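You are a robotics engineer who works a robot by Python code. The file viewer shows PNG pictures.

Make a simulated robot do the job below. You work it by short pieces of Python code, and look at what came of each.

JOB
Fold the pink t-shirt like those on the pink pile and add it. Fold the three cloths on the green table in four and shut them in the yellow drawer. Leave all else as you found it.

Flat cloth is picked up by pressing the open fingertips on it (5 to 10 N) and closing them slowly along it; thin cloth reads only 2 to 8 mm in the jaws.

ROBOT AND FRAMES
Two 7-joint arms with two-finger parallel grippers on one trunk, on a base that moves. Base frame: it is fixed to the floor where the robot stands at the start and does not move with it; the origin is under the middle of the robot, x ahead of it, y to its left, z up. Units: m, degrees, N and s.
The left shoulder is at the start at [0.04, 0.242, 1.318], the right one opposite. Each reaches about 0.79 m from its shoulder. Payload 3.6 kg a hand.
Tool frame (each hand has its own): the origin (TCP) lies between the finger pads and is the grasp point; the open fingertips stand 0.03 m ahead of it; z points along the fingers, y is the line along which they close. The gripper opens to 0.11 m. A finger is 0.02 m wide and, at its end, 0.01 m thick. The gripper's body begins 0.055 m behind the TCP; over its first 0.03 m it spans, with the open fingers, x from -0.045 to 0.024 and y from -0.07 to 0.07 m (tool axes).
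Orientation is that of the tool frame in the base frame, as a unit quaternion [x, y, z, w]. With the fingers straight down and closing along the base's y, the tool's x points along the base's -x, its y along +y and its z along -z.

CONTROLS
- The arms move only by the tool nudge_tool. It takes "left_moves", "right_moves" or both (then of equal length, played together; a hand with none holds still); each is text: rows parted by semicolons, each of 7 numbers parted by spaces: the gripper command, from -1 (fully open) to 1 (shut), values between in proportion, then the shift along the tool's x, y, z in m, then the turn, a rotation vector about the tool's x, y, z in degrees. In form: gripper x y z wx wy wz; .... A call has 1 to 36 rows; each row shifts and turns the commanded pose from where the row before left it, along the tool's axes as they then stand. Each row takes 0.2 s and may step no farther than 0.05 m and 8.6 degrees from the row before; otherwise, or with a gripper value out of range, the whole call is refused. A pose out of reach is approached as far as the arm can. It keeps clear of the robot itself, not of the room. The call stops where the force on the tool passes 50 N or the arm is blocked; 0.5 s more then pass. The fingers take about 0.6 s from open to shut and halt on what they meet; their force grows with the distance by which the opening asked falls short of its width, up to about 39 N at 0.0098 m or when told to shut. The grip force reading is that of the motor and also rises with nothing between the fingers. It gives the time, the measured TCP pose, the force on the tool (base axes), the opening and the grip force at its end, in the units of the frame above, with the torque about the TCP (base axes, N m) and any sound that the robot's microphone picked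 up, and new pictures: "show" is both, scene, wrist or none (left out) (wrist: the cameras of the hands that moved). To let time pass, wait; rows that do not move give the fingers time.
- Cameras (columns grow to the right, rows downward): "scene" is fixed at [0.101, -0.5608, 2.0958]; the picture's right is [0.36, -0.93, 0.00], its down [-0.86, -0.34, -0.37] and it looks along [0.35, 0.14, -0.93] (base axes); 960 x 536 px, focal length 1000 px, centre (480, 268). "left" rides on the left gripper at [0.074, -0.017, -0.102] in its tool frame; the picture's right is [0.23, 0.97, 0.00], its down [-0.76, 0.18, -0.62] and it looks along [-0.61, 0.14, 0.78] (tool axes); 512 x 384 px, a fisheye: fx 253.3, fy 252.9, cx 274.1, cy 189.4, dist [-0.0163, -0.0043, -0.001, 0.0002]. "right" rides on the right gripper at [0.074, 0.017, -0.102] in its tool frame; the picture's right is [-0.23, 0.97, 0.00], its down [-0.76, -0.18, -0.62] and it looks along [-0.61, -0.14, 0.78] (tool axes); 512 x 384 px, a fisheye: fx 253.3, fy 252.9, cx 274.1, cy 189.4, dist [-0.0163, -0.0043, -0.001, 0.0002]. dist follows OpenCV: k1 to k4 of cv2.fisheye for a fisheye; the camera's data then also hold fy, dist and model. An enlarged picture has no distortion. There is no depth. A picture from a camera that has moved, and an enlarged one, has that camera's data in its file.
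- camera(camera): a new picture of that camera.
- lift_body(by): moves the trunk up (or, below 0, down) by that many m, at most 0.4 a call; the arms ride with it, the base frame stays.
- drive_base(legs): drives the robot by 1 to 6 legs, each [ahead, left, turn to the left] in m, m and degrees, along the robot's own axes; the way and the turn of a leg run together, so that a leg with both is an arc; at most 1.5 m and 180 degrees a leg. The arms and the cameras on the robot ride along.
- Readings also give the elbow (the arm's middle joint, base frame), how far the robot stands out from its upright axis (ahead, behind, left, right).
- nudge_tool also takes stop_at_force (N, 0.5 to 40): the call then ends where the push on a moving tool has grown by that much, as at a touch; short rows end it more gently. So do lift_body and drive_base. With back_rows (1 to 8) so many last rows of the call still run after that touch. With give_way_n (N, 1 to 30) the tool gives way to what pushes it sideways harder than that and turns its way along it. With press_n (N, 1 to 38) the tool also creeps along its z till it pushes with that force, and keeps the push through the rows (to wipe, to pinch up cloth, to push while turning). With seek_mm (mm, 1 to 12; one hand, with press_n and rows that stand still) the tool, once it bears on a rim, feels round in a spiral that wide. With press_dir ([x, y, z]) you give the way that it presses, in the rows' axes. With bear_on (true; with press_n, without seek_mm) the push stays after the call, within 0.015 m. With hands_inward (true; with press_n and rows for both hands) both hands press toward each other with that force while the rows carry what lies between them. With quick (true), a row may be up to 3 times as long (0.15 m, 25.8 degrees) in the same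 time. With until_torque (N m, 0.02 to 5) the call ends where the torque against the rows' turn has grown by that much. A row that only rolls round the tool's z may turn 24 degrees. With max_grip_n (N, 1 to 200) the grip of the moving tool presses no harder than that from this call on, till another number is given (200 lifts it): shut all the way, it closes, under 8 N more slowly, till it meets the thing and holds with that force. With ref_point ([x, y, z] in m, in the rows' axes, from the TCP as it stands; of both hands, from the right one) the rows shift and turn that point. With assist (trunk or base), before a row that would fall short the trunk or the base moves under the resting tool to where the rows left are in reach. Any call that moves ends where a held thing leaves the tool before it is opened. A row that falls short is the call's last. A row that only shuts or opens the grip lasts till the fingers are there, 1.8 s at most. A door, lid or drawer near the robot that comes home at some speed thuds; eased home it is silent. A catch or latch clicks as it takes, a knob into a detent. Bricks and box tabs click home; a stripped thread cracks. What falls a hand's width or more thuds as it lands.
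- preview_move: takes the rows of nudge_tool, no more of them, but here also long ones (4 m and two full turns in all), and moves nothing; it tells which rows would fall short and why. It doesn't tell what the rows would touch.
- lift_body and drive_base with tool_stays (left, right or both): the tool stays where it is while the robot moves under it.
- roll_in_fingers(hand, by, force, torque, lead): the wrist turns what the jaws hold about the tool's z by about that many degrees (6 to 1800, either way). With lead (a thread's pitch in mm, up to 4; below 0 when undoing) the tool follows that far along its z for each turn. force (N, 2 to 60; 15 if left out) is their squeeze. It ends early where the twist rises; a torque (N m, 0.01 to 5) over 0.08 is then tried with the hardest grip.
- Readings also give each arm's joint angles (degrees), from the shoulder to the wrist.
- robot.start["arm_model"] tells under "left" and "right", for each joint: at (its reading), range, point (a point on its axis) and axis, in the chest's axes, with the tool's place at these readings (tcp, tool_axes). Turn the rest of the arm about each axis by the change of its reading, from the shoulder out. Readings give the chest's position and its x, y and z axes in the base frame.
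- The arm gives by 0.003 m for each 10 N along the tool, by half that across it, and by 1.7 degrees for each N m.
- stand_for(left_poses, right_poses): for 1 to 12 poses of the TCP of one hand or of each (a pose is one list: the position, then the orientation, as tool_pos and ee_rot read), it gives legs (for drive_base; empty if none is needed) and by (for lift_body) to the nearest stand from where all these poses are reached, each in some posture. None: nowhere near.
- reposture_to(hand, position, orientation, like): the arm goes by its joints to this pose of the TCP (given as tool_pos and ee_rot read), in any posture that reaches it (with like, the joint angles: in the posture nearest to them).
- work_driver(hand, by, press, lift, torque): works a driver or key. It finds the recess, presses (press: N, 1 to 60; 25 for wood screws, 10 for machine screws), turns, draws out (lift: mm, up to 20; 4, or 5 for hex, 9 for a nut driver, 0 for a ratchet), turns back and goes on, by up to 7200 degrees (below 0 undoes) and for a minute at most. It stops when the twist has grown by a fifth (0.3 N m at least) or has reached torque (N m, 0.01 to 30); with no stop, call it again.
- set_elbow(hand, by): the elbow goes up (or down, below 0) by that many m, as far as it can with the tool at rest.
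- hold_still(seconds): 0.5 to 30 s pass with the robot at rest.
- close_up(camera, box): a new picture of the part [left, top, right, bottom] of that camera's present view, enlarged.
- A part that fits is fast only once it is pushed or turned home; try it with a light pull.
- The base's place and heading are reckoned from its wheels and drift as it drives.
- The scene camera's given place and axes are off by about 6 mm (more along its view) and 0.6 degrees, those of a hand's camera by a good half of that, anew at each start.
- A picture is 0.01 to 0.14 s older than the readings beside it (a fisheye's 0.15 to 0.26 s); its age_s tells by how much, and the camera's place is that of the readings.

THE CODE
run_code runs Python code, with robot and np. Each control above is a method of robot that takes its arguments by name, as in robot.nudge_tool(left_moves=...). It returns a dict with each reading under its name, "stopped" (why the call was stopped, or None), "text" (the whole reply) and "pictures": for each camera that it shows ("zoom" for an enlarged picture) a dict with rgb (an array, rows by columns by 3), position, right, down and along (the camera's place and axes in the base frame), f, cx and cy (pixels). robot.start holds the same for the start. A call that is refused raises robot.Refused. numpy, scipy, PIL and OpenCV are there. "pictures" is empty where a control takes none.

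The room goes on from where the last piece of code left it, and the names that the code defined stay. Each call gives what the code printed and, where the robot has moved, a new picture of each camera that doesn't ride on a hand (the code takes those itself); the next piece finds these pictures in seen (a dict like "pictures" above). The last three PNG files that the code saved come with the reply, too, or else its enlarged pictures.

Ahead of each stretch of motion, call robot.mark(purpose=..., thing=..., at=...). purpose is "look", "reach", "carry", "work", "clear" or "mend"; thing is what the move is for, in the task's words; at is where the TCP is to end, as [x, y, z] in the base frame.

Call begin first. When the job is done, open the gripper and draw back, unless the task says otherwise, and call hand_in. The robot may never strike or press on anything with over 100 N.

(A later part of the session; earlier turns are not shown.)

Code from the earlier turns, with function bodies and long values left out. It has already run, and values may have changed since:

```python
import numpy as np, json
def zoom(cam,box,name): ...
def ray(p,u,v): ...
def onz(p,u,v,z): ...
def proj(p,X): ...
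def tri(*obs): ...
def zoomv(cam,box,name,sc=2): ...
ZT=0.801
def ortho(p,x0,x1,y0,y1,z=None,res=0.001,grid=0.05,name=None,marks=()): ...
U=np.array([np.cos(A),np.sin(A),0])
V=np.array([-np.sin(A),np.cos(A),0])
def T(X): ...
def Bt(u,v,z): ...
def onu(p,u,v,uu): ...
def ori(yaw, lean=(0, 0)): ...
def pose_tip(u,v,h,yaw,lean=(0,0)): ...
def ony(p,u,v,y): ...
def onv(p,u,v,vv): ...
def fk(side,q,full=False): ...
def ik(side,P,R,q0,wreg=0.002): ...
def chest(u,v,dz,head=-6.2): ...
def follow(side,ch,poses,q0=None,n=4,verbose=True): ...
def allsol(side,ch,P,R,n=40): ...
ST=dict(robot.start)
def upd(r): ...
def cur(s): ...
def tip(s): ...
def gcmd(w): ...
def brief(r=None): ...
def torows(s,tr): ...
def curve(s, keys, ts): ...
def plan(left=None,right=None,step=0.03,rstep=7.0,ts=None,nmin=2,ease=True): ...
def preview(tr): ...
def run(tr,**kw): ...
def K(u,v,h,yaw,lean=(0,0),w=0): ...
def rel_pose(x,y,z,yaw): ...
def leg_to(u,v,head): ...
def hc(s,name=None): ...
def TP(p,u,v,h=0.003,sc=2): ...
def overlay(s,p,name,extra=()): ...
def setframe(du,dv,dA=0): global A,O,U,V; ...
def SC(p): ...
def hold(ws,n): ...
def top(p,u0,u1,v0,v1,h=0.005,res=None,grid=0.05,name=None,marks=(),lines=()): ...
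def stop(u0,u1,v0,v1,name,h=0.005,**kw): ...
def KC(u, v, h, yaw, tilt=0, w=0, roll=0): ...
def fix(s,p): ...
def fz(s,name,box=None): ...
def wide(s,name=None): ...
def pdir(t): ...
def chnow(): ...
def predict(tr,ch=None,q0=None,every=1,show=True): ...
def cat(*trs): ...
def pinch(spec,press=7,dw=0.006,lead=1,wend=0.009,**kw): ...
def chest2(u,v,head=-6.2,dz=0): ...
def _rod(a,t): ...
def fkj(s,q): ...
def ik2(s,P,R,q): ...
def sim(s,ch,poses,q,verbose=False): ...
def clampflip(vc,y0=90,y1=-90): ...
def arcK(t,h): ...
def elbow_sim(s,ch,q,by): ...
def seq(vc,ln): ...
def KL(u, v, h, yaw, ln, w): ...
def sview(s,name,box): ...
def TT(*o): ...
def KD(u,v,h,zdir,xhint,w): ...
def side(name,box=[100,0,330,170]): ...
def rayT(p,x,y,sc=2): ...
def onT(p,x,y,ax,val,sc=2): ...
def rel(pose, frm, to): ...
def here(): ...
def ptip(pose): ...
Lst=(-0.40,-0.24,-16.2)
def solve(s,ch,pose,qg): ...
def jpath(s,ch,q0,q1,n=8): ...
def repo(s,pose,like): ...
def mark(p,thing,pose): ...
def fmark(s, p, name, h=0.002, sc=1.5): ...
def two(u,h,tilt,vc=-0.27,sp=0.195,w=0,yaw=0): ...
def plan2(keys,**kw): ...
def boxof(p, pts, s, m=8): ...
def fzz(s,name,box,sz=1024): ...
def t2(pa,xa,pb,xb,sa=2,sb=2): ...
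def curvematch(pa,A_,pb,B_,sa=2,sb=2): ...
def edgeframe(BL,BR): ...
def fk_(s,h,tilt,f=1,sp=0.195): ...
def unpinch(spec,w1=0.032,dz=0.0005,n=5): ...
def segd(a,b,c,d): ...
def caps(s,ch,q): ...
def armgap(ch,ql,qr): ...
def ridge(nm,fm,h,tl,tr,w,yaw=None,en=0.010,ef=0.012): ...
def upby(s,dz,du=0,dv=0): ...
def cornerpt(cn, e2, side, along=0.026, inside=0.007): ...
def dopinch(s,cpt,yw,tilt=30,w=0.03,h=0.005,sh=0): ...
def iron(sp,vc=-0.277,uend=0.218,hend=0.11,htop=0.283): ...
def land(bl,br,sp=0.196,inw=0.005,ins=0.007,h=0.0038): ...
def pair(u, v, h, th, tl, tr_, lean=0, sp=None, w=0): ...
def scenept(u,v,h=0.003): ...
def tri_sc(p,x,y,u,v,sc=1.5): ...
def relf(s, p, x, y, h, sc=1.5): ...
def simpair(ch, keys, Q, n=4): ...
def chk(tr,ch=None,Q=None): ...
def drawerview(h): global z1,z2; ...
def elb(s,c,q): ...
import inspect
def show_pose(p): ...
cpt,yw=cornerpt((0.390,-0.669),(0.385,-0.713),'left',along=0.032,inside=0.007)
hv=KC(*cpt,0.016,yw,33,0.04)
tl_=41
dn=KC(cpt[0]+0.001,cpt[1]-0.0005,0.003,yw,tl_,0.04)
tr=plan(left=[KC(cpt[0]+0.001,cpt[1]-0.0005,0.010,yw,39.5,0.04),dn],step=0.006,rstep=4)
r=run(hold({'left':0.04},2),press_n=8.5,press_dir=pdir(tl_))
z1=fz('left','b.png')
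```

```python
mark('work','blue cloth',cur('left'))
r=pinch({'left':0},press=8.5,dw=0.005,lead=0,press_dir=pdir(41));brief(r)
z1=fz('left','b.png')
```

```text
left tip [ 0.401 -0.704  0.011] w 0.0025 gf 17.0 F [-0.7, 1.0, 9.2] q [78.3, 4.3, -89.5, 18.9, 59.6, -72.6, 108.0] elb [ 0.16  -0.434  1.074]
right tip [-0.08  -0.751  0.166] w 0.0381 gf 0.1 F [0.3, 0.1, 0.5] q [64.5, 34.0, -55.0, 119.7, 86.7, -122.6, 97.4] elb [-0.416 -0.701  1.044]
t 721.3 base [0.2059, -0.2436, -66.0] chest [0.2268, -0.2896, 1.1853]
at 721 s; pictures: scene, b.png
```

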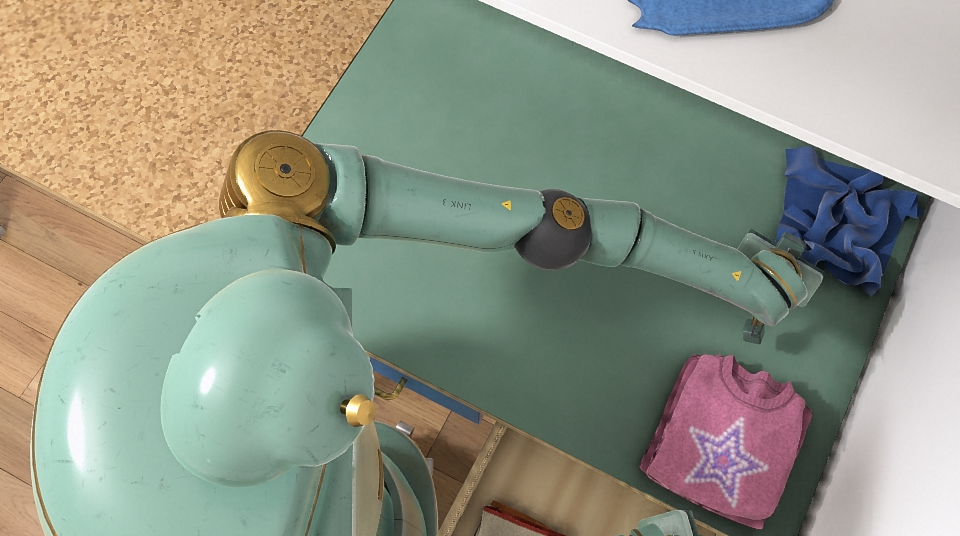

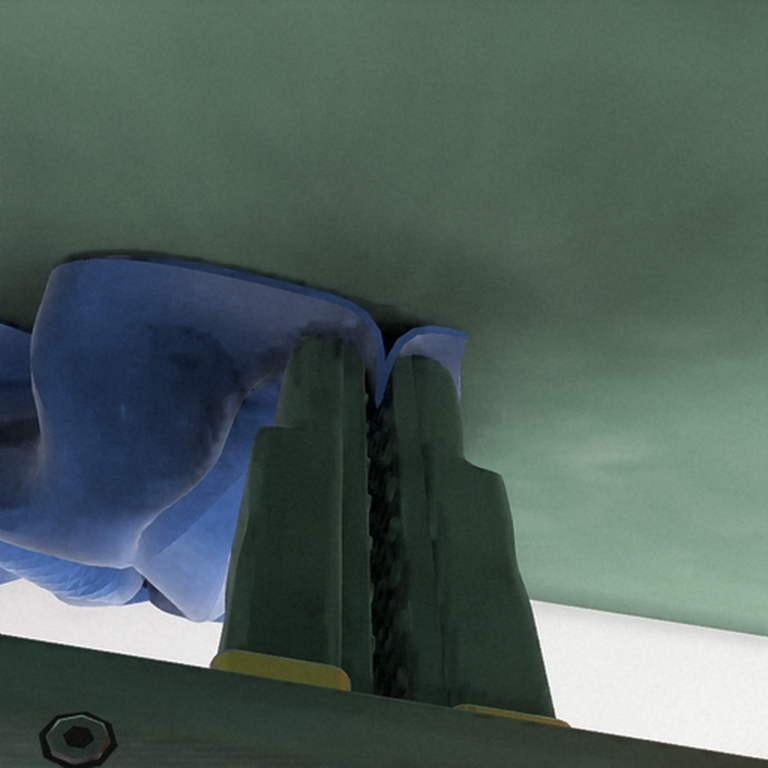

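```python
ks=[KC(0.390,-0.675,0.013,-9,38),KC(0.38,-0.6,0.013,-15,35),KC(0.365,-0.46,0.012,-28,33),KC(0.28,-0.345,0.012,-25,30)]
tr=plan(left=ks,ts=[0,.1,.28,.62,1],step=0.02)
Q=chk(tr)
q=np.array(ST['left_joint angles'])
for x in tr['left'][::3]+[tr['left'][-1]]:
    q,i=sim('left',chnow(),[x],q);print(T(x[0]+.03*x[1][:,2]).round(3),q.round(0),elb('left',chnow(),q)[0].round(3),i['margin'])
qr=np.array(ST['right_joint angles'])
for f in (.2,.4,.6,.8,1):
    st=np.array(here())*(1-f)+np.array(Lst)*f;c=chest2(*st,dz=-0.004)
    q,i=sim('left',c,[ks[-1]],q);P,R,ps,J=fkj('right',qr)
    print(f,q.round(0),elb('left',c,q)[0].round(3),i['margin'],i['err'],armgap(c,q,qr),'Rtip',T(c[1]@(P+0.03*R[:,2])+c[0]).round(3),'Relb',elb('right',c,qr)[0].round(3))
```

```text
{'err': 0, 'mar': 7, 'gap': (np.float64(0.249), 'fore', 'body'), 'elb': 9, 'step': 14} {'left': [63.0, 82.0, -96.0, 137.0, 49.0, -88.0, 134.0], 'right': [64.0, 34.0, -55.0, 120.0, 87.0, -123.0, 97.0]} rows 21
[ 0.4   -0.696  0.816] [ 78.  12. -89.  33.  61. -79. 113.] [ 0.194 -0.411  1.076] 31
[ 0.393 -0.639  0.82 ] [ 77.  31. -88.  66.  65. -88. 121.] [ 0.267 -0.334  1.081] 46
[ 0.386 -0.581  0.82 ] [ 75.  44. -89.  85.  64. -89. 122.] [ 0.3   -0.271  1.087] 50
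[ 0.379 -0.524  0.819] [ 73.  56. -90. 100.  61. -86. 121.] [ 0.316 -0.21   1.098] 44
[ 0.373 -0.466  0.818] [ 71.  67. -91. 111.  57. -80. 116.] [ 0.321 -0.149  1.114] 33
[ 0.351 -0.412  0.818] [ 68.  75. -93. 122.  54. -80. 121.] [ 0.317 -0.106  1.128] 22
[ 0.311 -0.368  0.818] [ 65.  80. -95. 132.  50. -85. 129.] [ 0.311 -0.08   1.136] 12
[ 0.288 -0.349  0.818] [ 63.  82. -96. 137.  49. -88. 134.] [ 0.309 -0.073  1.137] 7
0.2 [ 68.  70. -93. 126.  55. -85. 121.] [ 0.26  -0.042  1.114] 10 0.0 (np.float64(0.334), 'wrist', 'body') Rtip [-0.027 -0.72   0.968] Relb [-0.367 -0.728  1.045]
0.4 [ 72.  56. -91. 112.  60. -82. 108.] [ 0.206 -0.027  1.096] 21 0.0 (np.float64(0.279), 'wrist', 'body') Rtip [ 0.019 -0.673  0.968] Relb [-0.315 -0.739  1.045]
0.6 [ 76.  41. -91.  96.  63. -76.  94.] [ 0.147 -0.026  1.084] 35 0.0 (np.float64(0.219), 'wrist', 'body') Rtip [ 0.055 -0.612  0.968] Relb [-0.262 -0.736  1.045]
0.8 [ 78.  23. -90.  74.  67. -70.  77.] [ 0.08  -0.043  1.079] 46 0.0 (np.float64(0.16), 'wrist', 'body') Rtip [ 0.079 -0.541  0.968] Relb [-0.212 -0.717  1.045]
1 [ 79.  -0. -88.  41.  74. -60.  52.] [-0.002 -0.096  1.08 ] 23 0.0 (np.float64(0.109), 'fore', 'body') Rtip [ 0.09  -0.46   0.968] Relb [-0.166 -0.683  1.045]
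at 721 s; pictures: none, as the robot has not moved
```

```python
mark('carry','blue cloth',ks[-1])
r=run(tr);brief(r)
z1=fz('left','b.png')
p=stop(0.1,0.6,-0.8,-0.2,'a.png')
```

```text
left tip [ 0.287 -0.348  0.014] w 0.0025 gf 16.4 F [0.9, 0.0, -0.1] q [57.7, 82.0, -91.3, 136.9, 48.8, -87.6, 133.6] elb [ 0.308 -0.07   1.135]
right tip [-0.079 -0.752  0.165] w 0.0381 gf 0.0 F [0.0, 0.1, 0.6] q [64.5, 34.0, -55.0, 119.7, 86.7, -122.6, 97.4] elb [-0.416 -0.701  1.044]
t 726.0 base [0.2059, -0.2436, -66.0] chest [0.2274, -0.2905, 1.1853]
at 726 s; pictures: scene, b.png, a.png
```

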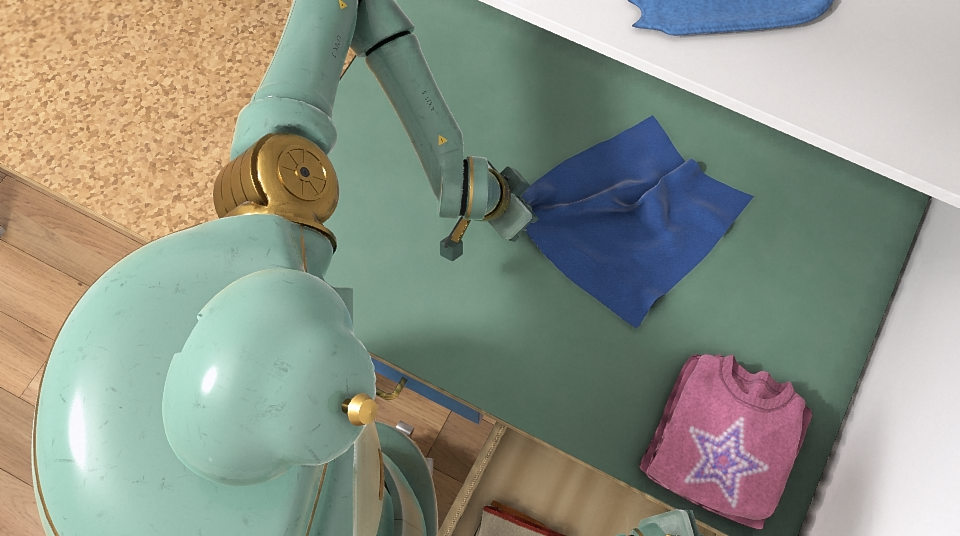

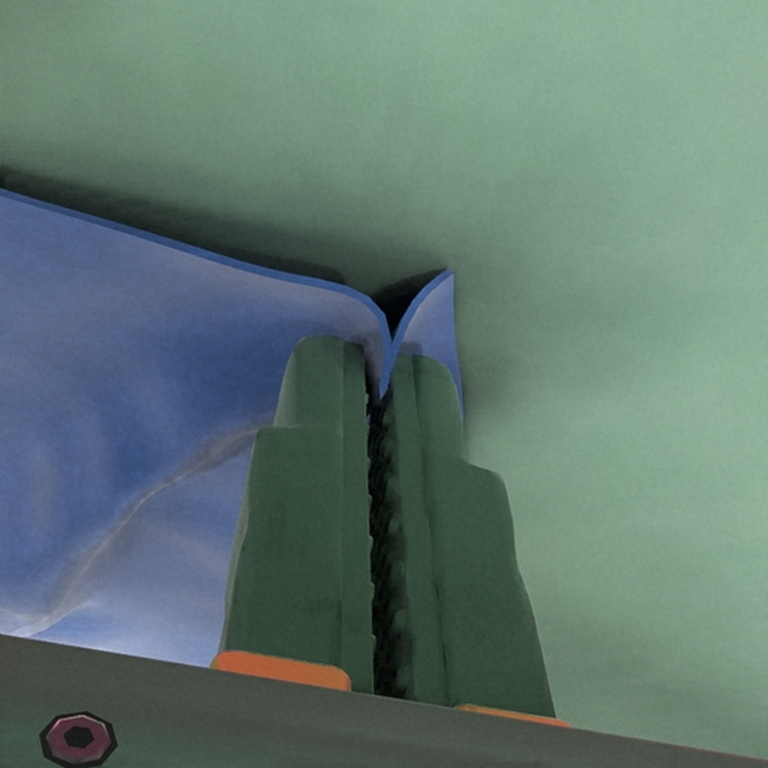

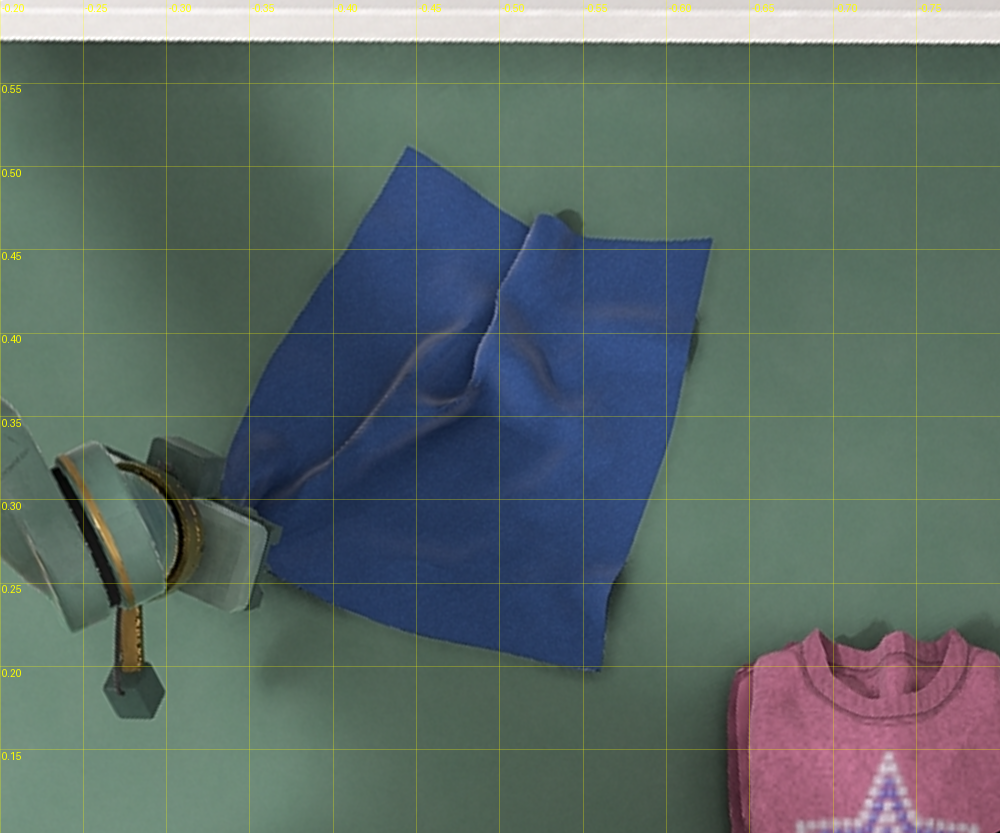

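```python
ql=np.array(ST['left_joint angles']);qr=np.array(ST['right_joint angles'])
for f in (.2,.4,.6,.8,1):
    st=np.array(here())*(1-f)+np.array(Lst)*f;c=chest2(*st,dz=-0.004)
    ql,i=sim('left',c,[cur('left')],ql)
print(ql.round(0),armgap(c,ql,qr))
P,R,ps,J=fkj('right',qr);Rr=c[1]@R;print('right tip',T(c[1]@(P+0.03*R[:,2])+c[0]),Rr.round(2), 'yaw',np.degrees(np.arctan2(-Rr[:,1]@U,Rr[:,1]@V)))
cptR,ywR=cornerpt((0.197,-0.562),(0.206,-0.51),'right',along=0.032,inside=0.007);print(cptR,ywR)
q2,i=sim('right',c,[KC(cptR[0]-0.02,cptR[1],0.06,ywR+10,30,0.04),KC(*cptR,0.003,ywR,30,0.04)],qr);print(q2.round(0),i,armgap(c,ql,q2),elb('right',c,q2))
sp=0.18
Q,o=simpair(c,[two(0.22,0.035,30,-0.41,sp,0,-16),two(0.13,0.14,28,-0.33,sp,0,-6),two(0.02,0.292,27,-0.278,sp)],{'left':ql,'right':q2});print(Q,o)
```

```text
[ 77.  -1. -84.  40.  72. -62.  51.] (np.float64(0.111), 'fore', 'body')
right tip [ 0.09  -0.46   0.968] [[-0.86  0.11  0.5 ]
 [ 0.1   0.99 -0.05]
 [-0.5   0.   -0.86]] yaw -0.08563873830156253
[ 0.20935478 -0.53166257] -9.81930063875787
[ 56.  22. -52.  74.  54. -84.  63.] {'step': 8, 'margin': 29, 'err': np.float64(0.0), 'elbv': np.float64(-0.681), 'path': 53} (np.float64(0.043), 'body', 'body') (array([-0.158, -0.625,  0.997]), array([ 0.11 , -0.514,  1.   ]))
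{'left': array([ 119.2052263 ,   35.05632852,  -86.27265765,  132.00252602,  128.79665969, -121.22832957,  147.27511792]), 'right': array([  93.61870152,   21.19741666,  -62.57480533,  122.14964676,  130.22873366, -146.86144882,  139.58501849])} {'err': 0.0, 'mar': 12.0, 'gap': 0.01, 'elb': -0.631}
at 726 s; pictures: none, as the robot has not moved
```

```python
mark('reach','blue cloth',KC(*cptR,0.014,ywR,30,0.04))
r=upd(robot.drive_base(legs=[leg_to(*Lst)],tool_stays='left'));brief(r);print(r['stopped'],here())
z2=fz('right','b.png')
p=stop(0.1,0.6,-0.8,-0.2,'a.png')
```

```text
left tip [ 0.283 -0.356  0.014] w 0.0025 gf 16.3 F [0.1, 0.5, -0.1] q [77.7, -1.2, -84.3, 39.9, 72.1, -61.2, 50.7] elb [-0.006 -0.101  1.076]
right tip [ 0.084 -0.462  0.165] w 0.0381 gf 0.2 F [0.2, 0.2, 0.6] q [64.4, 34.0, -55.0, 119.7, 86.4, -122.5, 97.2] elb [-0.177 -0.682  1.045]
t 733.5 base [0.0302, -0.2199, -17.2] chest [0.0837, -0.2374, 1.1862]
None (np.float64(-0.40521089703687896), np.float64(-0.2326603059447409), -17.2)
at 734 s; pictures: scene, b.png, a.png
```

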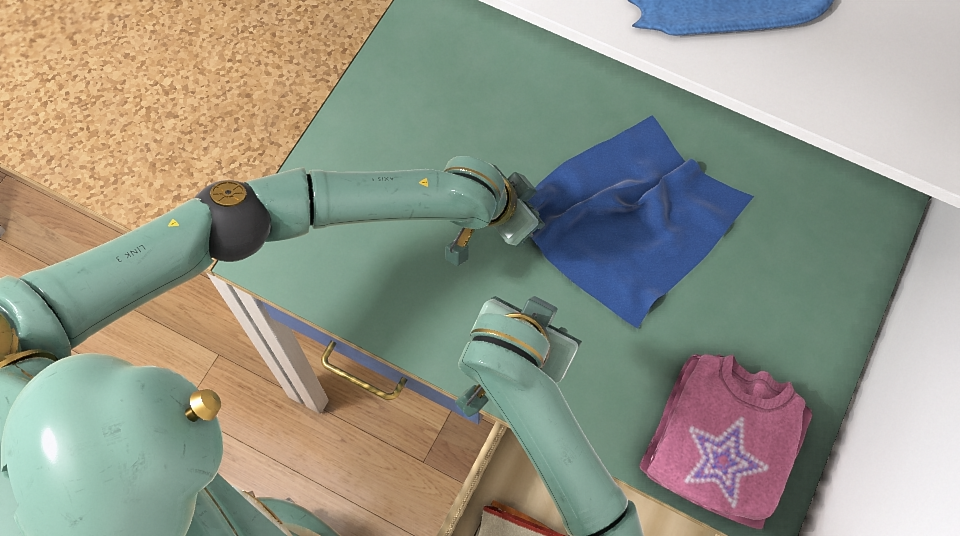

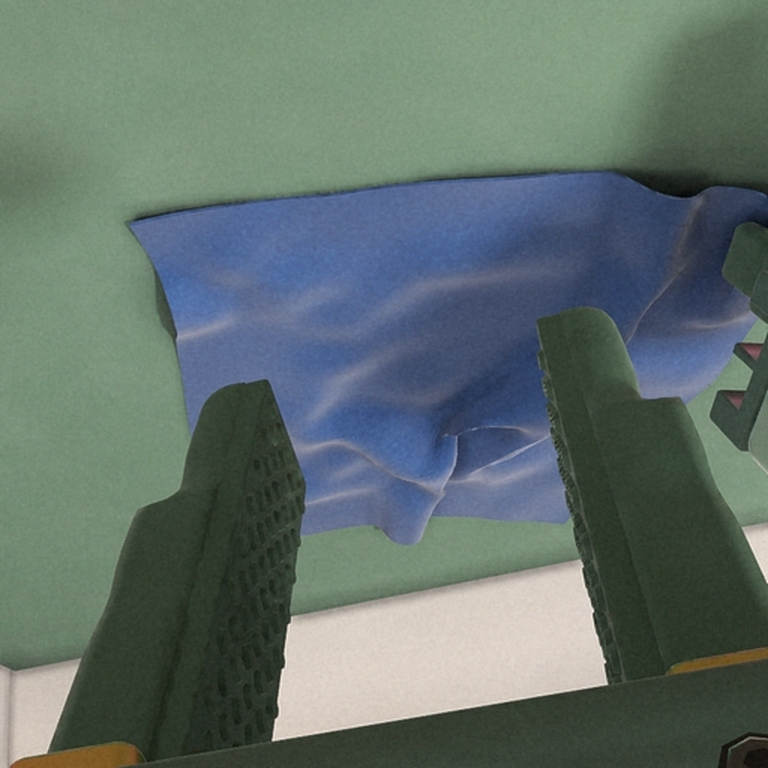

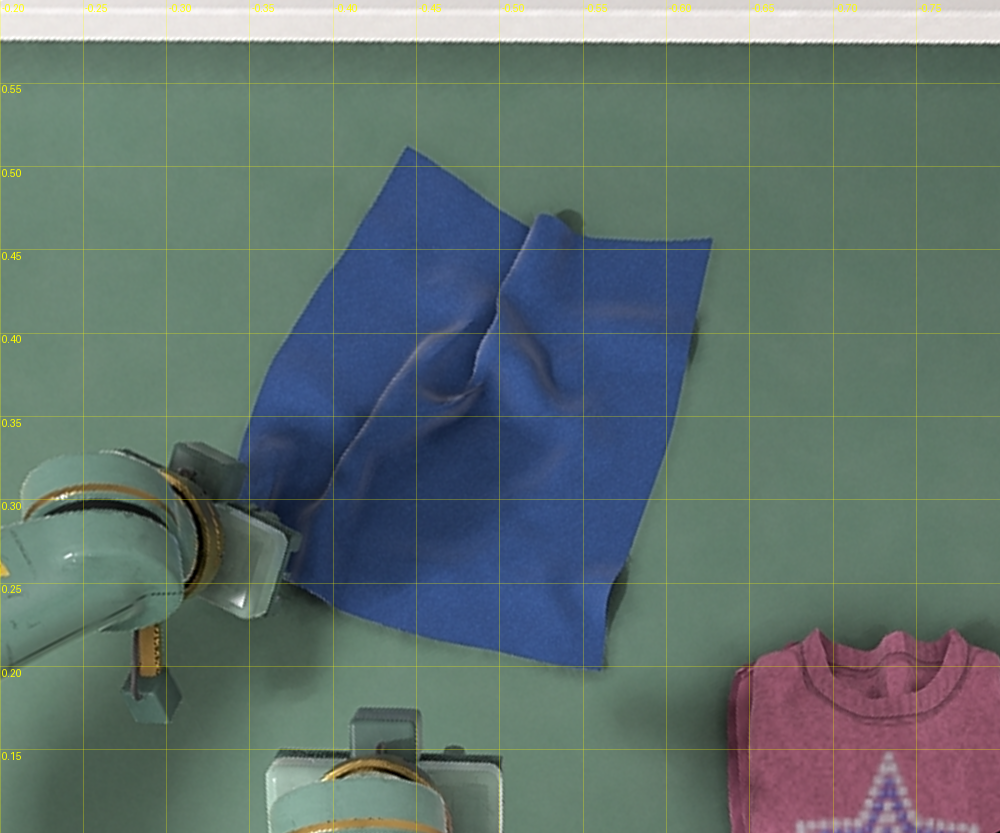

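```python
pts=[T(onz(z2,x/1.5,y/1.5,ZT+0.002))[:2] for x,y in [(127,222),(250,201),(400,185),(600,171)]];print(np.round(pts,4))
cptR,ywR=cornerpt(pts[0],pts[1],'right',along=0.032,inside=0.007);print(cptR,ywR)
hv=KC(*cptR,0.016,ywR,30,0.04)
tr=plan(right=[KC(cptR[0]-0.025,cptR[1]+0.008,0.065,ywR+3,30,0.04),hv],ts=[0,.7,1],step=0.025);chk(tr)
mark('reach','blue cloth',hv)
r=run(tr);brief(r)
z2=fz('right','b.png');fmark('right',z2,'b.png')
```

```text
[[ 0.2   -0.563]
 [ 0.204 -0.522]
 [ 0.214 -0.473]
 [ 0.23  -0.407]]
[ 0.21007412 -0.53183091] -5.572197803963772
{'err': 0, 'mar': 27, 'gap': (np.float64(0.039), 'body', 'body'), 'elb': -0.68, 'step': 6} {'left': [78.0, -1.0, -84.0, 40.0, 72.0, -61.0, 51.0], 'right': [58.0, 22.0, -52.0, 73.0, 57.0, -82.0, 57.0]} rows 10
left tip [ 0.283 -0.356  0.014] w 0.0025 gf 16.4 F [0.1, 0.6, -0.2] q [77.7, -1.2, -84.3, 39.9, 72.0, -61.2, 50.8] elb [-0.006 -0.101  1.076]
right tip [ 0.218 -0.532  0.021] w 0.0381 gf 0.1 F [-0.2, 0.1, 0.7] q [58.7, 22.7, -53.0, 73.6, 57.3, -82.1, 57.4] elb [-0.161 -0.628  1.007]
t 736.0 base [0.0302, -0.2198, -17.2] chest [0.0837, -0.2372, 1.1862]
at 736 s; pictures: scene, b.png
```

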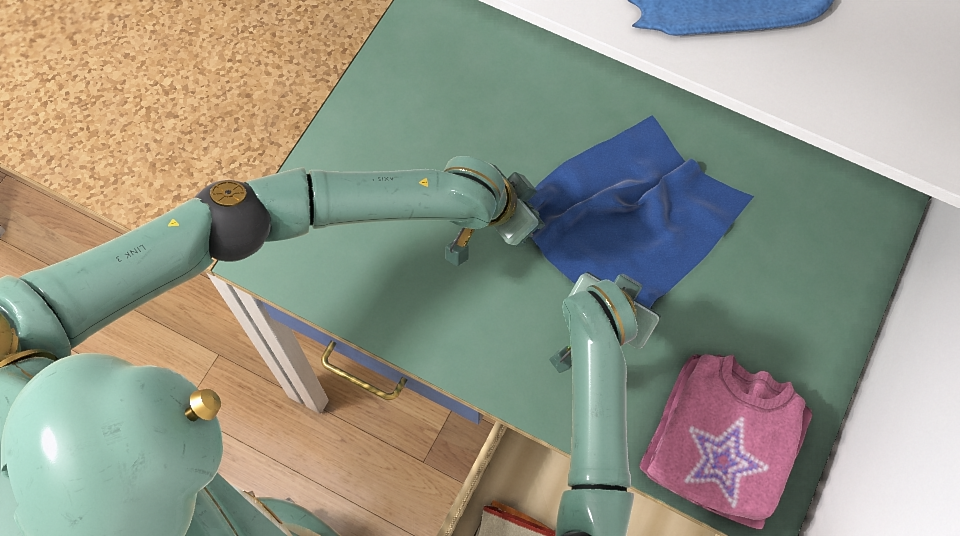

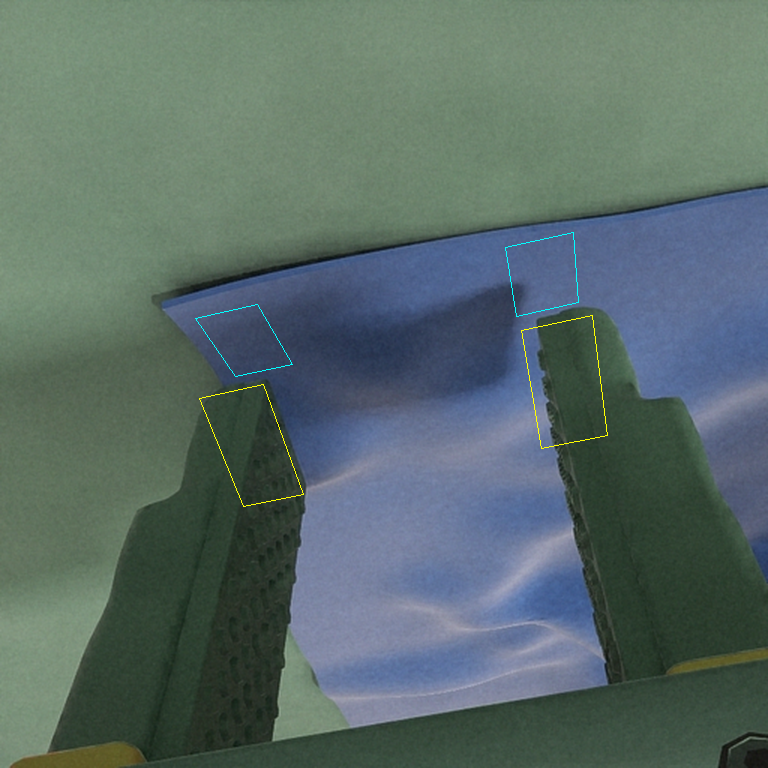

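```python
print([relf('right',z2,x,y,0.003).tolist() for x,y in [(161,303),(230,281),(400,248),(540,225),(700,197)]])
print(np.linalg.norm(tip('left')[:2]-tip('right')[:2]))
```

```text
[[-6.3, -31.9], [-7.6, -20.7], [-6.4, 4.3], [-4.5, 24.2], [-2.8, 46.6]]
0.1876192953829643
at 736 s; pictures: none, as the robot has not moved
```

```python
ywR2=ywR-3;c2=cptR+np.array([0.001,0.0003])
dn=KC(*c2,0.003,ywR2,30,0.04)
PL,RL=cur('left');dirn=Bt(*tip('right')[:2],0)-Bt(*tip('left')[:2],0);dirn/=np.linalg.norm(dirn)
tr=plan(left=[(PL+dirn*0.007,RL,0),(PL+dirn*0.015,RL,0)],right=[KC(*c2,0.010,ywR2,30,0.04),dn],step=0.006);chk(tr)
mark('reach','blue cloth',dn)
r=run(tr)
r=run(hold({'right':0.04},2),press_n=8.5,press_dir=pdir(30));brief(r)
z2=fz('right','b.png');fmark('right',z2,'b.png')
mark('work','blue cloth',cur('right'))
r=pinch({'right':0},press=8.5,dw=0.005,lead=0,press_dir=pdir(30));brief(r)
z2=fz('right','c.png')
```

```text
{'err': 0, 'mar': 19, 'gap': (np.float64(0.02), 'body', 'body'), 'elb': -0.625, 'step': 2} {'left': [78.0, -4.0, -84.0, 37.0, 72.0, -61.0, 51.0], 'right': [58.0, 21.0, -53.0, 71.0, 55.0, -81.0, 60.0]} rows 4
left tip [ 0.278 -0.369  0.015] w 0.0025 gf 16.3 F [0.3, 0.6, -0.2] q [77.7, -3.9, -84.2, 37.4, 71.6, -61.2, 51.0] elb [-0.01  -0.114  1.077]
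right tip [ 0.22  -0.533  0.008] w 0.0381 gf 0.0 F [0.9, 0.6, 7.9] q [58.0, 21.4, -53.4, 71.2, 54.2, -80.3, 59.4] elb [-0.161 -0.621  1.003]
t 737.8 base [0.0302, -0.2198, -17.1] chest [0.083, -0.2369, 1.1863]
left tip [ 0.277 -0.37   0.015] w 0.0025 gf 16.3 F [0.2, 0.5, -0.3] q [77.7, -3.9, -84.2, 37.4, 71.6, -61.2, 51.0] elb [-0.01  -0.114  1.077]
right tip [ 0.22  -0.533  0.008] w 0.0022 gf 30.0 F [-1.1, 0.4, 7.7] q [57.9, 21.0, -52.9, 70.9, 54.1, -81.0, 59.7] elb [-0.16  -0.619  1.002]
t 750.6 base [0.0302, -0.2199, -17.2] chest [0.0828, -0.237, 1.1862]
at 751 s; pictures: scene, b.png, c.png
```

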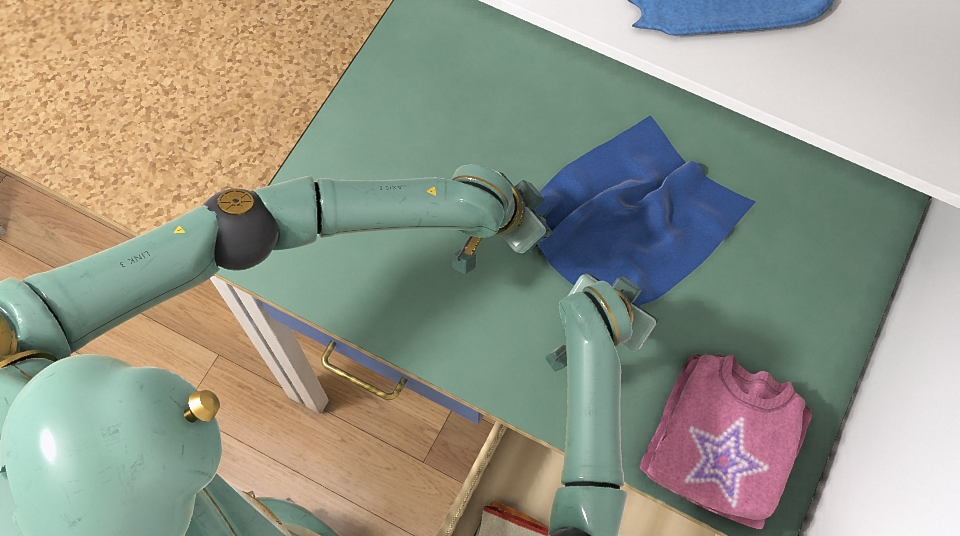

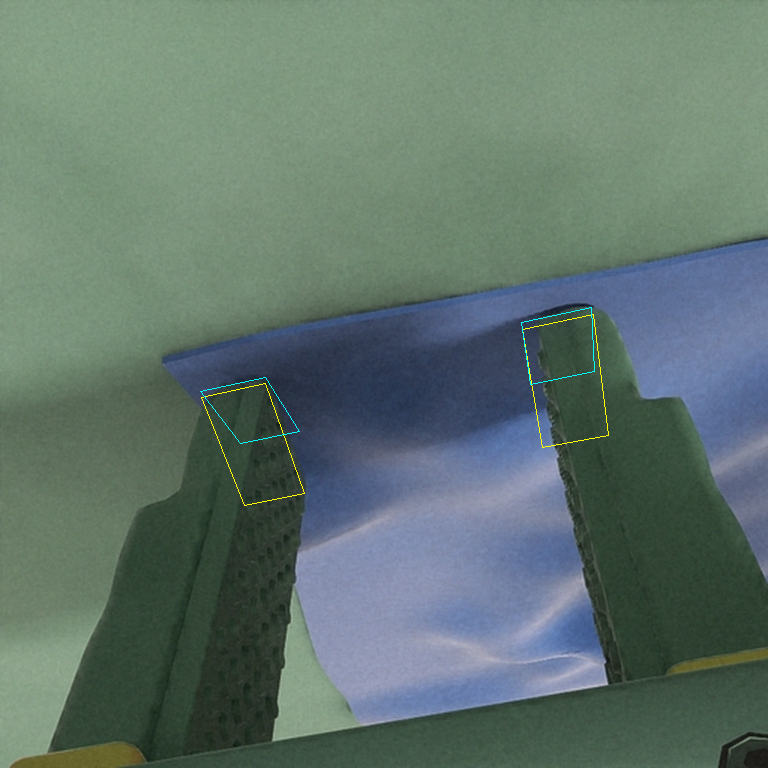

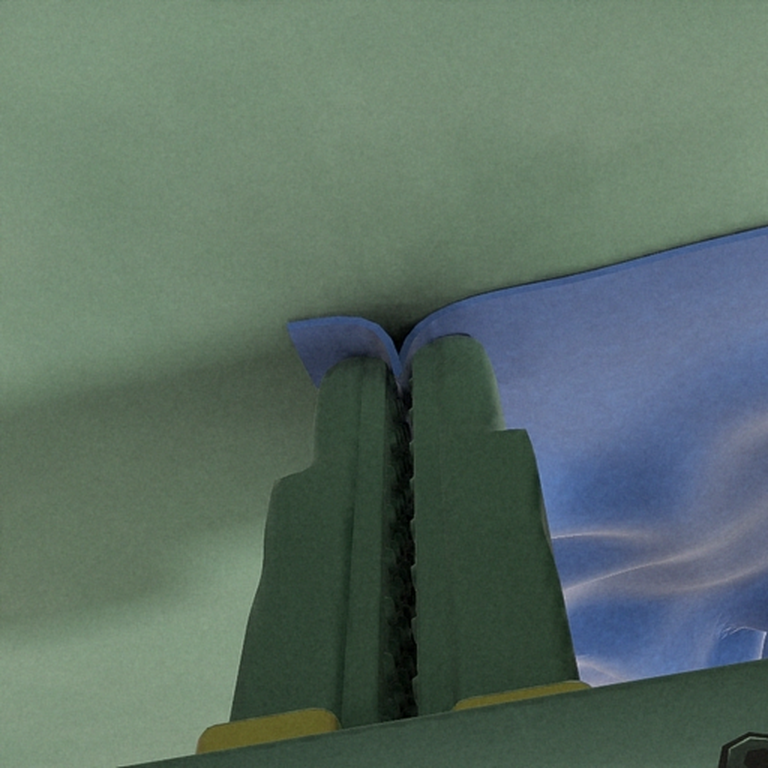

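```python
w1=wide('right','a.png');w2=wide('left','b.png')
d=tip('left')-tip('right');print(np.linalg.norm(d),np.degrees(np.arctan2(-d[0],d[1])))
```

```text
0.1728207163507894 -19.274387356634335
at 751 s; pictures: a.png, b.png
```

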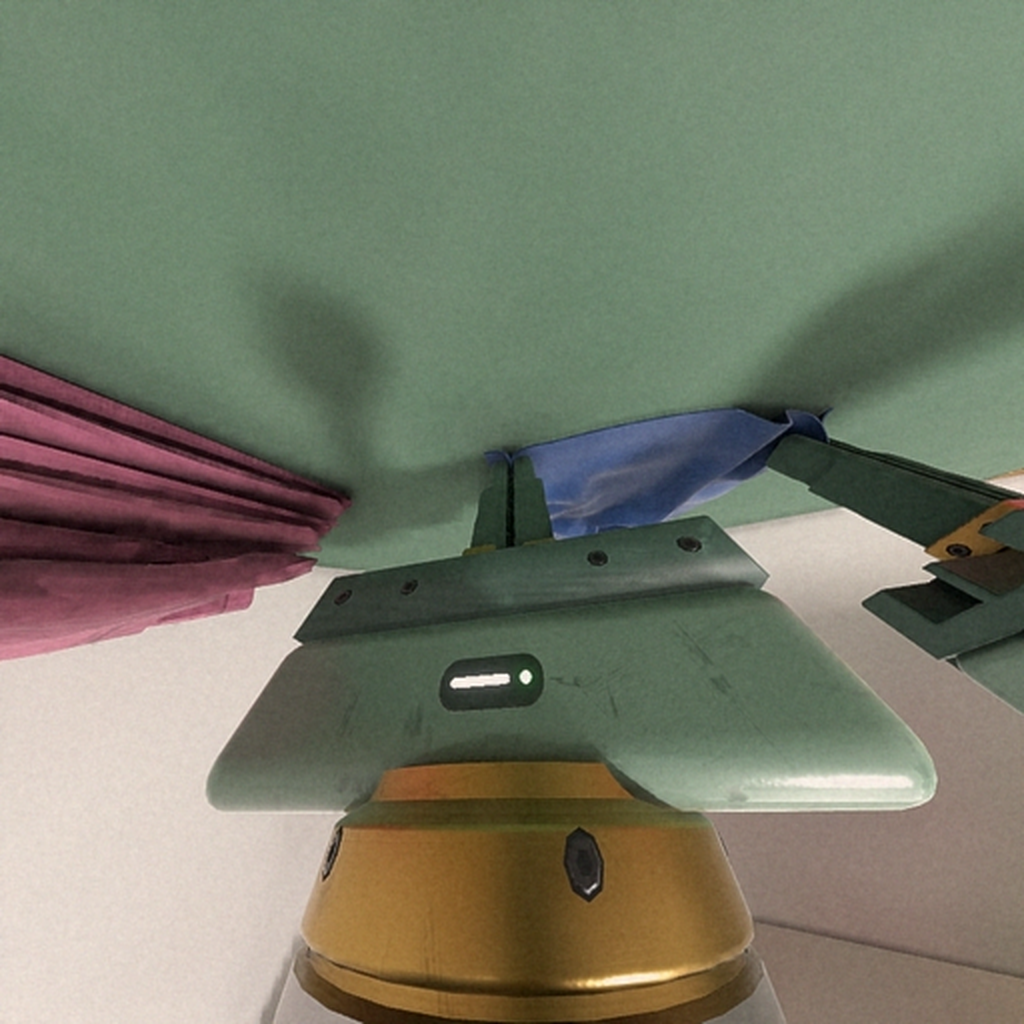

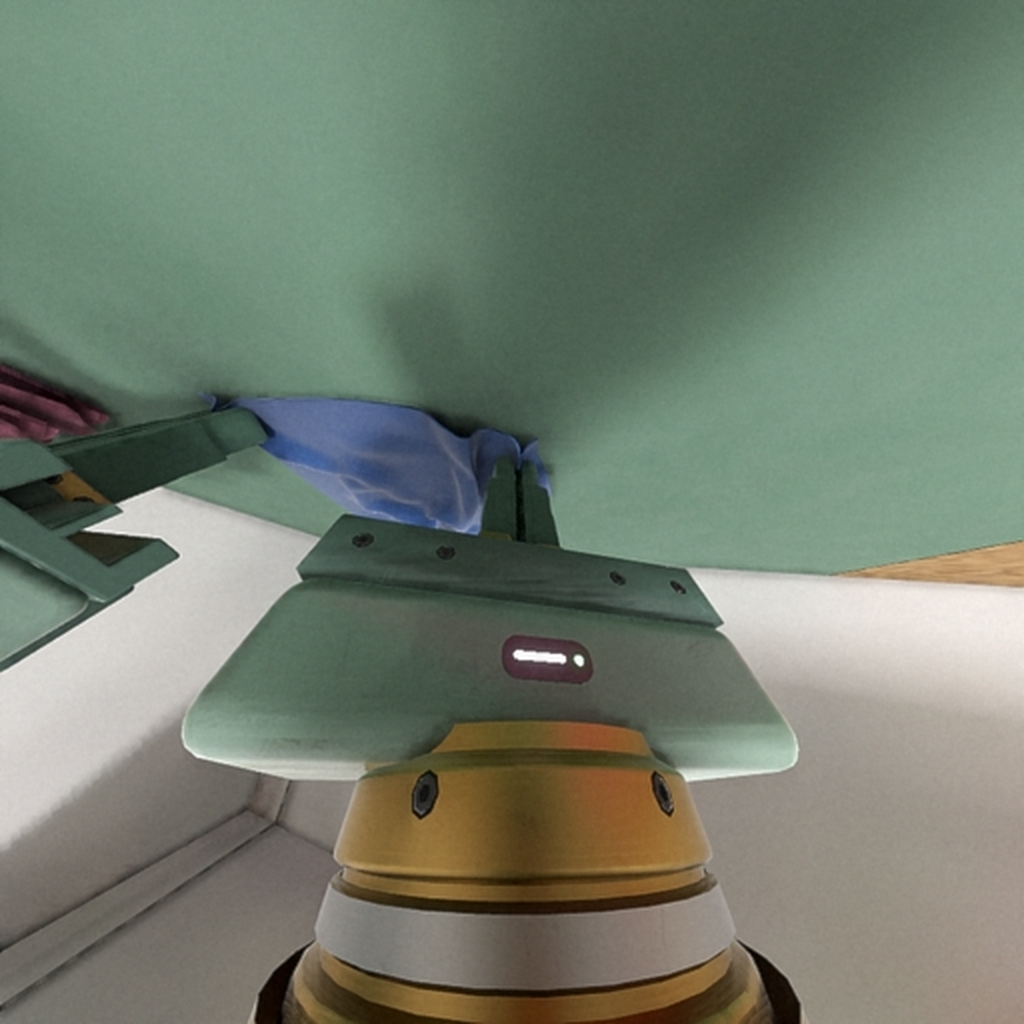

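```python
sp=0.177
ks=[two(0.213,0.04,30,-0.425,sp,0,-16),two(0.125,0.14,28,-0.34,sp,0,-6),two(0.02,0.292,27,-0.278,sp)]
tr=plan2(ks,ts=[0,.15,.52,1],step=0.022);Q=chk(tr)
keys,tr2=None,None
mark('work','blue cloth',ks[-1][0])
r=run(tr);brief(r)
w1=wide('right','a.png');w2=wide('left','b.png')
```

```text
{'err': 0, 'mar': 13, 'gap': (np.float64(0.007), 'body', 'body'), 'elb': -0.628, 'step': 13} {'left': [119.0, 35.0, -87.0, 131.0, 129.0, -121.0, 148.0], 'right': [94.0, 21.0, -63.0, 121.0, 128.0, -144.0, 136.0]} rows 21
left tip [ 0.03  -0.189  0.297] w 0.0025 gf 16.2 F [0.4, 0.4, -0.7] q [120.9, 34.9, -87.8, 131.6, 128.4, -119.8, 147.2] elb [-0.009  0.094  1.287]
right tip [ 0.029 -0.367  0.293] w 0.0022 gf 29.2 F [0.5, 0.4, 0.3] q [98.0, 22.8, -67.6, 121.4, 124.5, -136.1, 131.7] elb [-0.103 -0.635  1.191]
t 755.3 base [0.0302, -0.2198, -17.2] chest [0.0837, -0.2373, 1.1853]
at 756 s; pictures: scene, a.png, b.png
```

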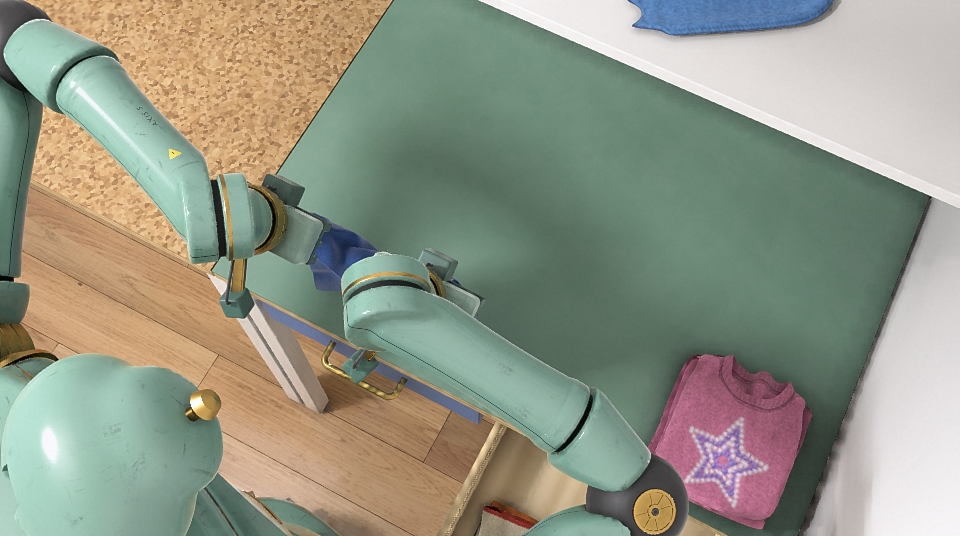

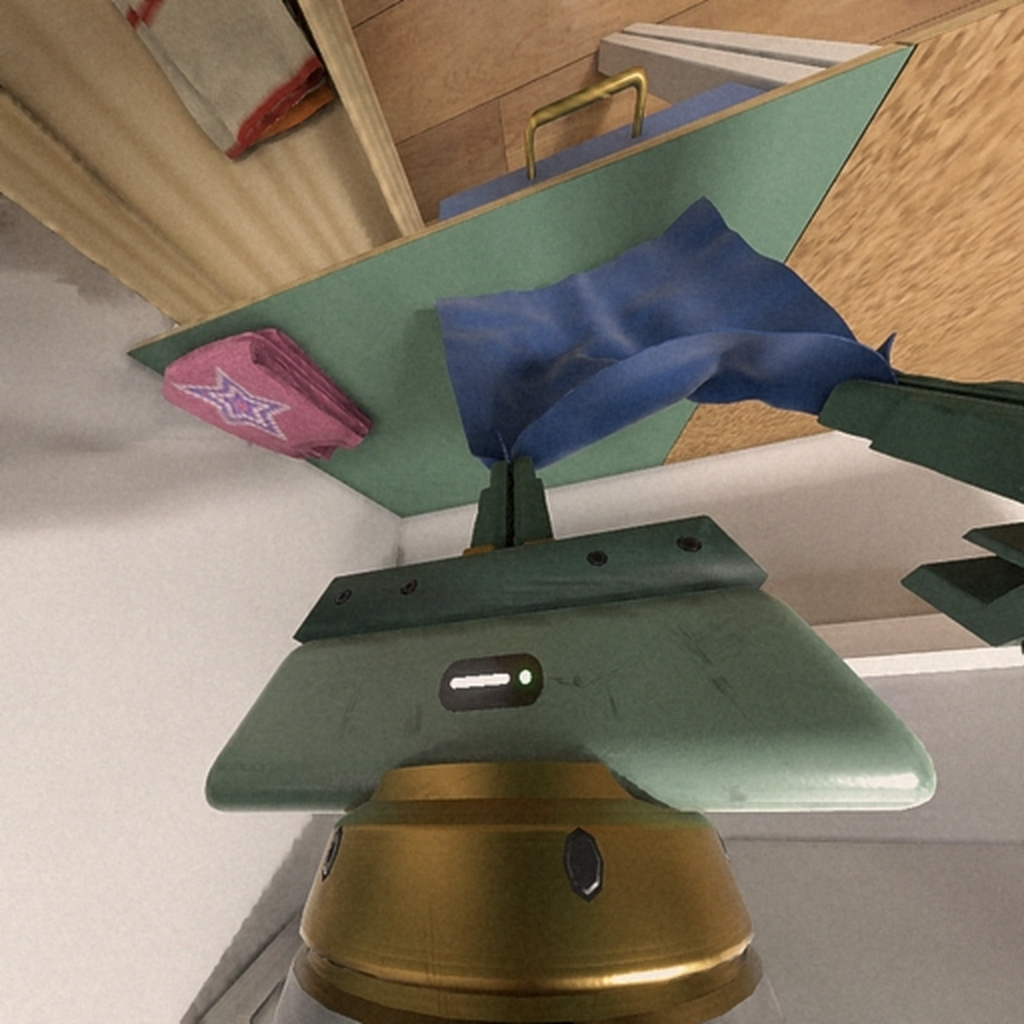

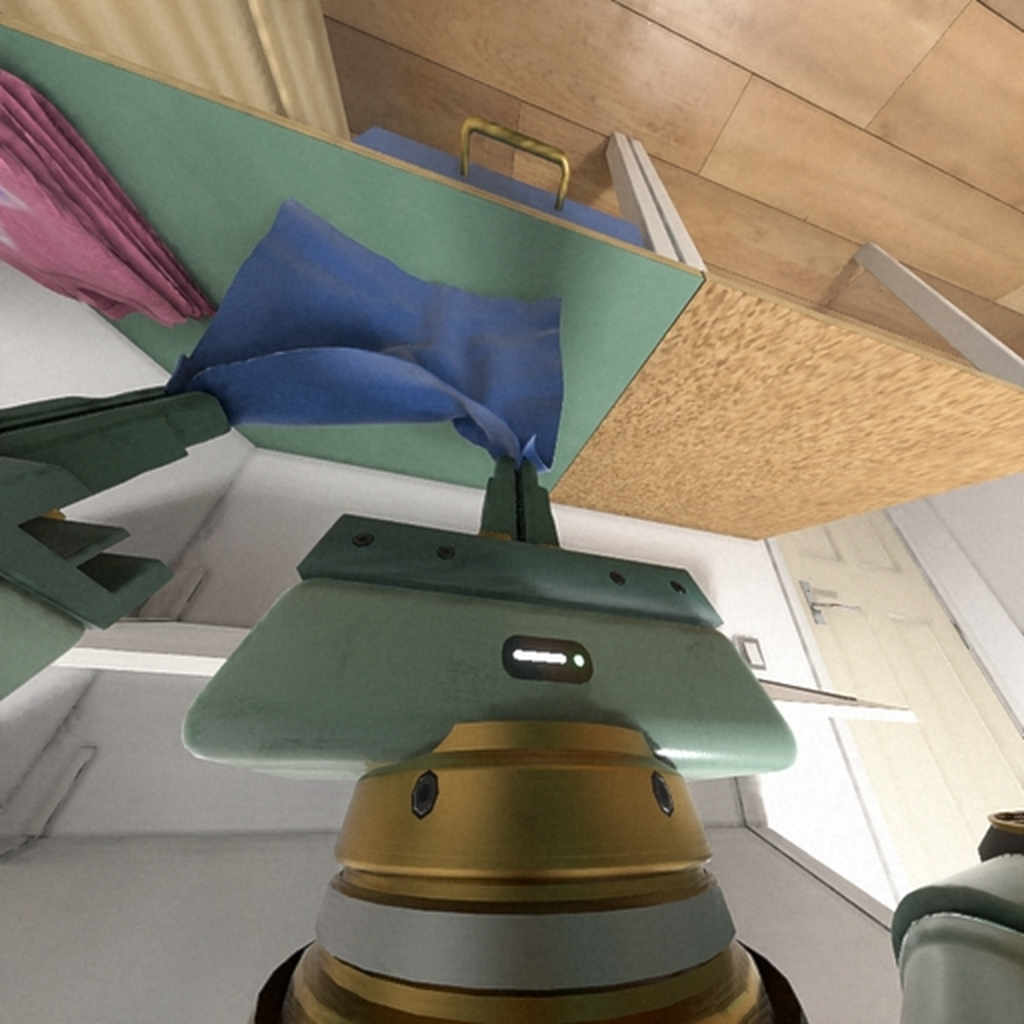

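```python
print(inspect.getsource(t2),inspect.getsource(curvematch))
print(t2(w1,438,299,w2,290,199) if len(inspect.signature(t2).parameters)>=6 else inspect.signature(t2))
```

```text
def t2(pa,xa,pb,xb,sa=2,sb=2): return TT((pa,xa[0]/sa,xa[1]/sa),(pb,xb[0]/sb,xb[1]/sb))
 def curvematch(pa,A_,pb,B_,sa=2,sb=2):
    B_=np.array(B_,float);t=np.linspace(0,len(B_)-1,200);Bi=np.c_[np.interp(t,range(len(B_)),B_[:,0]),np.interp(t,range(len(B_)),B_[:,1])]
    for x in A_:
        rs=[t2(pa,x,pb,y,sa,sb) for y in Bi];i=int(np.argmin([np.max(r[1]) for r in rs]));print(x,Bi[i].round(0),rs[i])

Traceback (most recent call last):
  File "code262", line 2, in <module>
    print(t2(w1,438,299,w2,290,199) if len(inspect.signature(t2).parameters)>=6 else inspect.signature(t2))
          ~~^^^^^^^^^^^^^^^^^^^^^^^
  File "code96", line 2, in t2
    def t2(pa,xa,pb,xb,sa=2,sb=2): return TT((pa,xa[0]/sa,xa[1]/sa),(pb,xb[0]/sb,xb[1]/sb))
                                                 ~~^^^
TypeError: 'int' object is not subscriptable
at 756 s; pictures: none, as the robot has not moved
```

```python
print(t2(w1,(438,299),w2,(290,199)),t2(w1,(706,197),w2,(561,298)))
print(t2(w1,(499,433),w2,(183,354)),t2(w1,(892,334),w2,(534,435)))
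curvematch(w1,[(512,447),(540,420),(580,385),(630,355),(700,335),(760,331),(820,335),(860,345)],w2,[(185,385),(205,370),(245,355),(300,347),(360,350),(410,365),(450,390),(490,415),(515,440)])
```

```text
([np.float64(0.029), np.float64(-0.424), np.float64(0.055)], [0.0004, 0.0004]) ([np.float64(0.028), np.float64(-0.16), np.float64(0.053)], [0.0091, 0.0091])
([np.float64(0.016), np.float64(-0.37), np.float64(0.273)], [0.0022, 0.0022]) ([np.float64(0.007), np.float64(-0.183), np.float64(0.279)], [0.004, 0.004])
(512, 447) [204. 371.] ([np.float64(0.024), np.float64(-0.364), np.float64(0.277)], [0.0001, 0.0001])
(540, 420) [244. 355.] ([np.float64(0.016), np.float64(-0.344), np.float64(0.268)], [0.0001, 0.0001])
(580, 385) [327. 348.] ([np.float64(0.02), np.float64(-0.314), np.float64(0.242)], [0.0, 0.0])
(630, 355) [361. 350.] ([np.float64(0.006), np.float64(-0.288), np.float64(0.249)], [0.0029, 0.0029])
(700, 335) [359. 350.] ([np.float64(-0.016), np.float64(-0.272), np.float64(0.276)], [0.0031, 0.0031])
(760, 331) [359. 350.] ([np.float64(-0.025), np.float64(-0.263), np.float64(0.291)], [0.0011, 0.0011])
(820, 335) [315. 348.] ([np.float64(-0.037), np.float64(-0.265), np.float64(0.311)], [0.0, 0.0])
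(860, 345) [268. 352.] ([np.float64(-0.043), np.float64(-0.268), np.float64(0.324)], [0.0, 0.0])
at 756 s; pictures: none, as the robot has not moved
```

```python
sp=0.181
keys,tr=iron(sp);Q=chk(tr)
mark('work','blue cloth',keys[-1][0])
r=run(tr);brief(r)
p=stop(-0.04,0.3,-0.45,-0.11,'a.png');w1=wide('right','b.png');w2=wide('left','c.png')
```

```text
{'err': 0, 'mar': 5, 'gap': (np.float64(0.008), 'body', 'body'), 'elb': -0.648, 'step': 6} {'left': [87.0, 31.0, -85.0, 89.0, 89.0, -98.0, 100.0], 'right': [74.0, 2.0, -58.0, 65.0, 73.0, -105.0, 71.0]} rows 26
left tip [ 0.227 -0.186  0.113] w 0.0025 gf 16.4 F [0.2, 0.2, -0.7] q [86.9, 31.1, -84.7, 89.1, 89.3, -97.7, 100.1] elb [0.012 0.071 1.129]
right tip [ 0.228 -0.366  0.114] w 0.0022 gf 29.4 F [0.0, 0.2, 0.1] q [73.7, 2.2, -57.6, 64.5, 72.4, -105.2, 70.8] elb [-0.09  -0.527  1.066]
t 761.9 base [0.0302, -0.2198, -17.2] chest [0.0838, -0.2372, 1.1856]
at 762 s; pictures: scene, a.png, b.png, c.png
```

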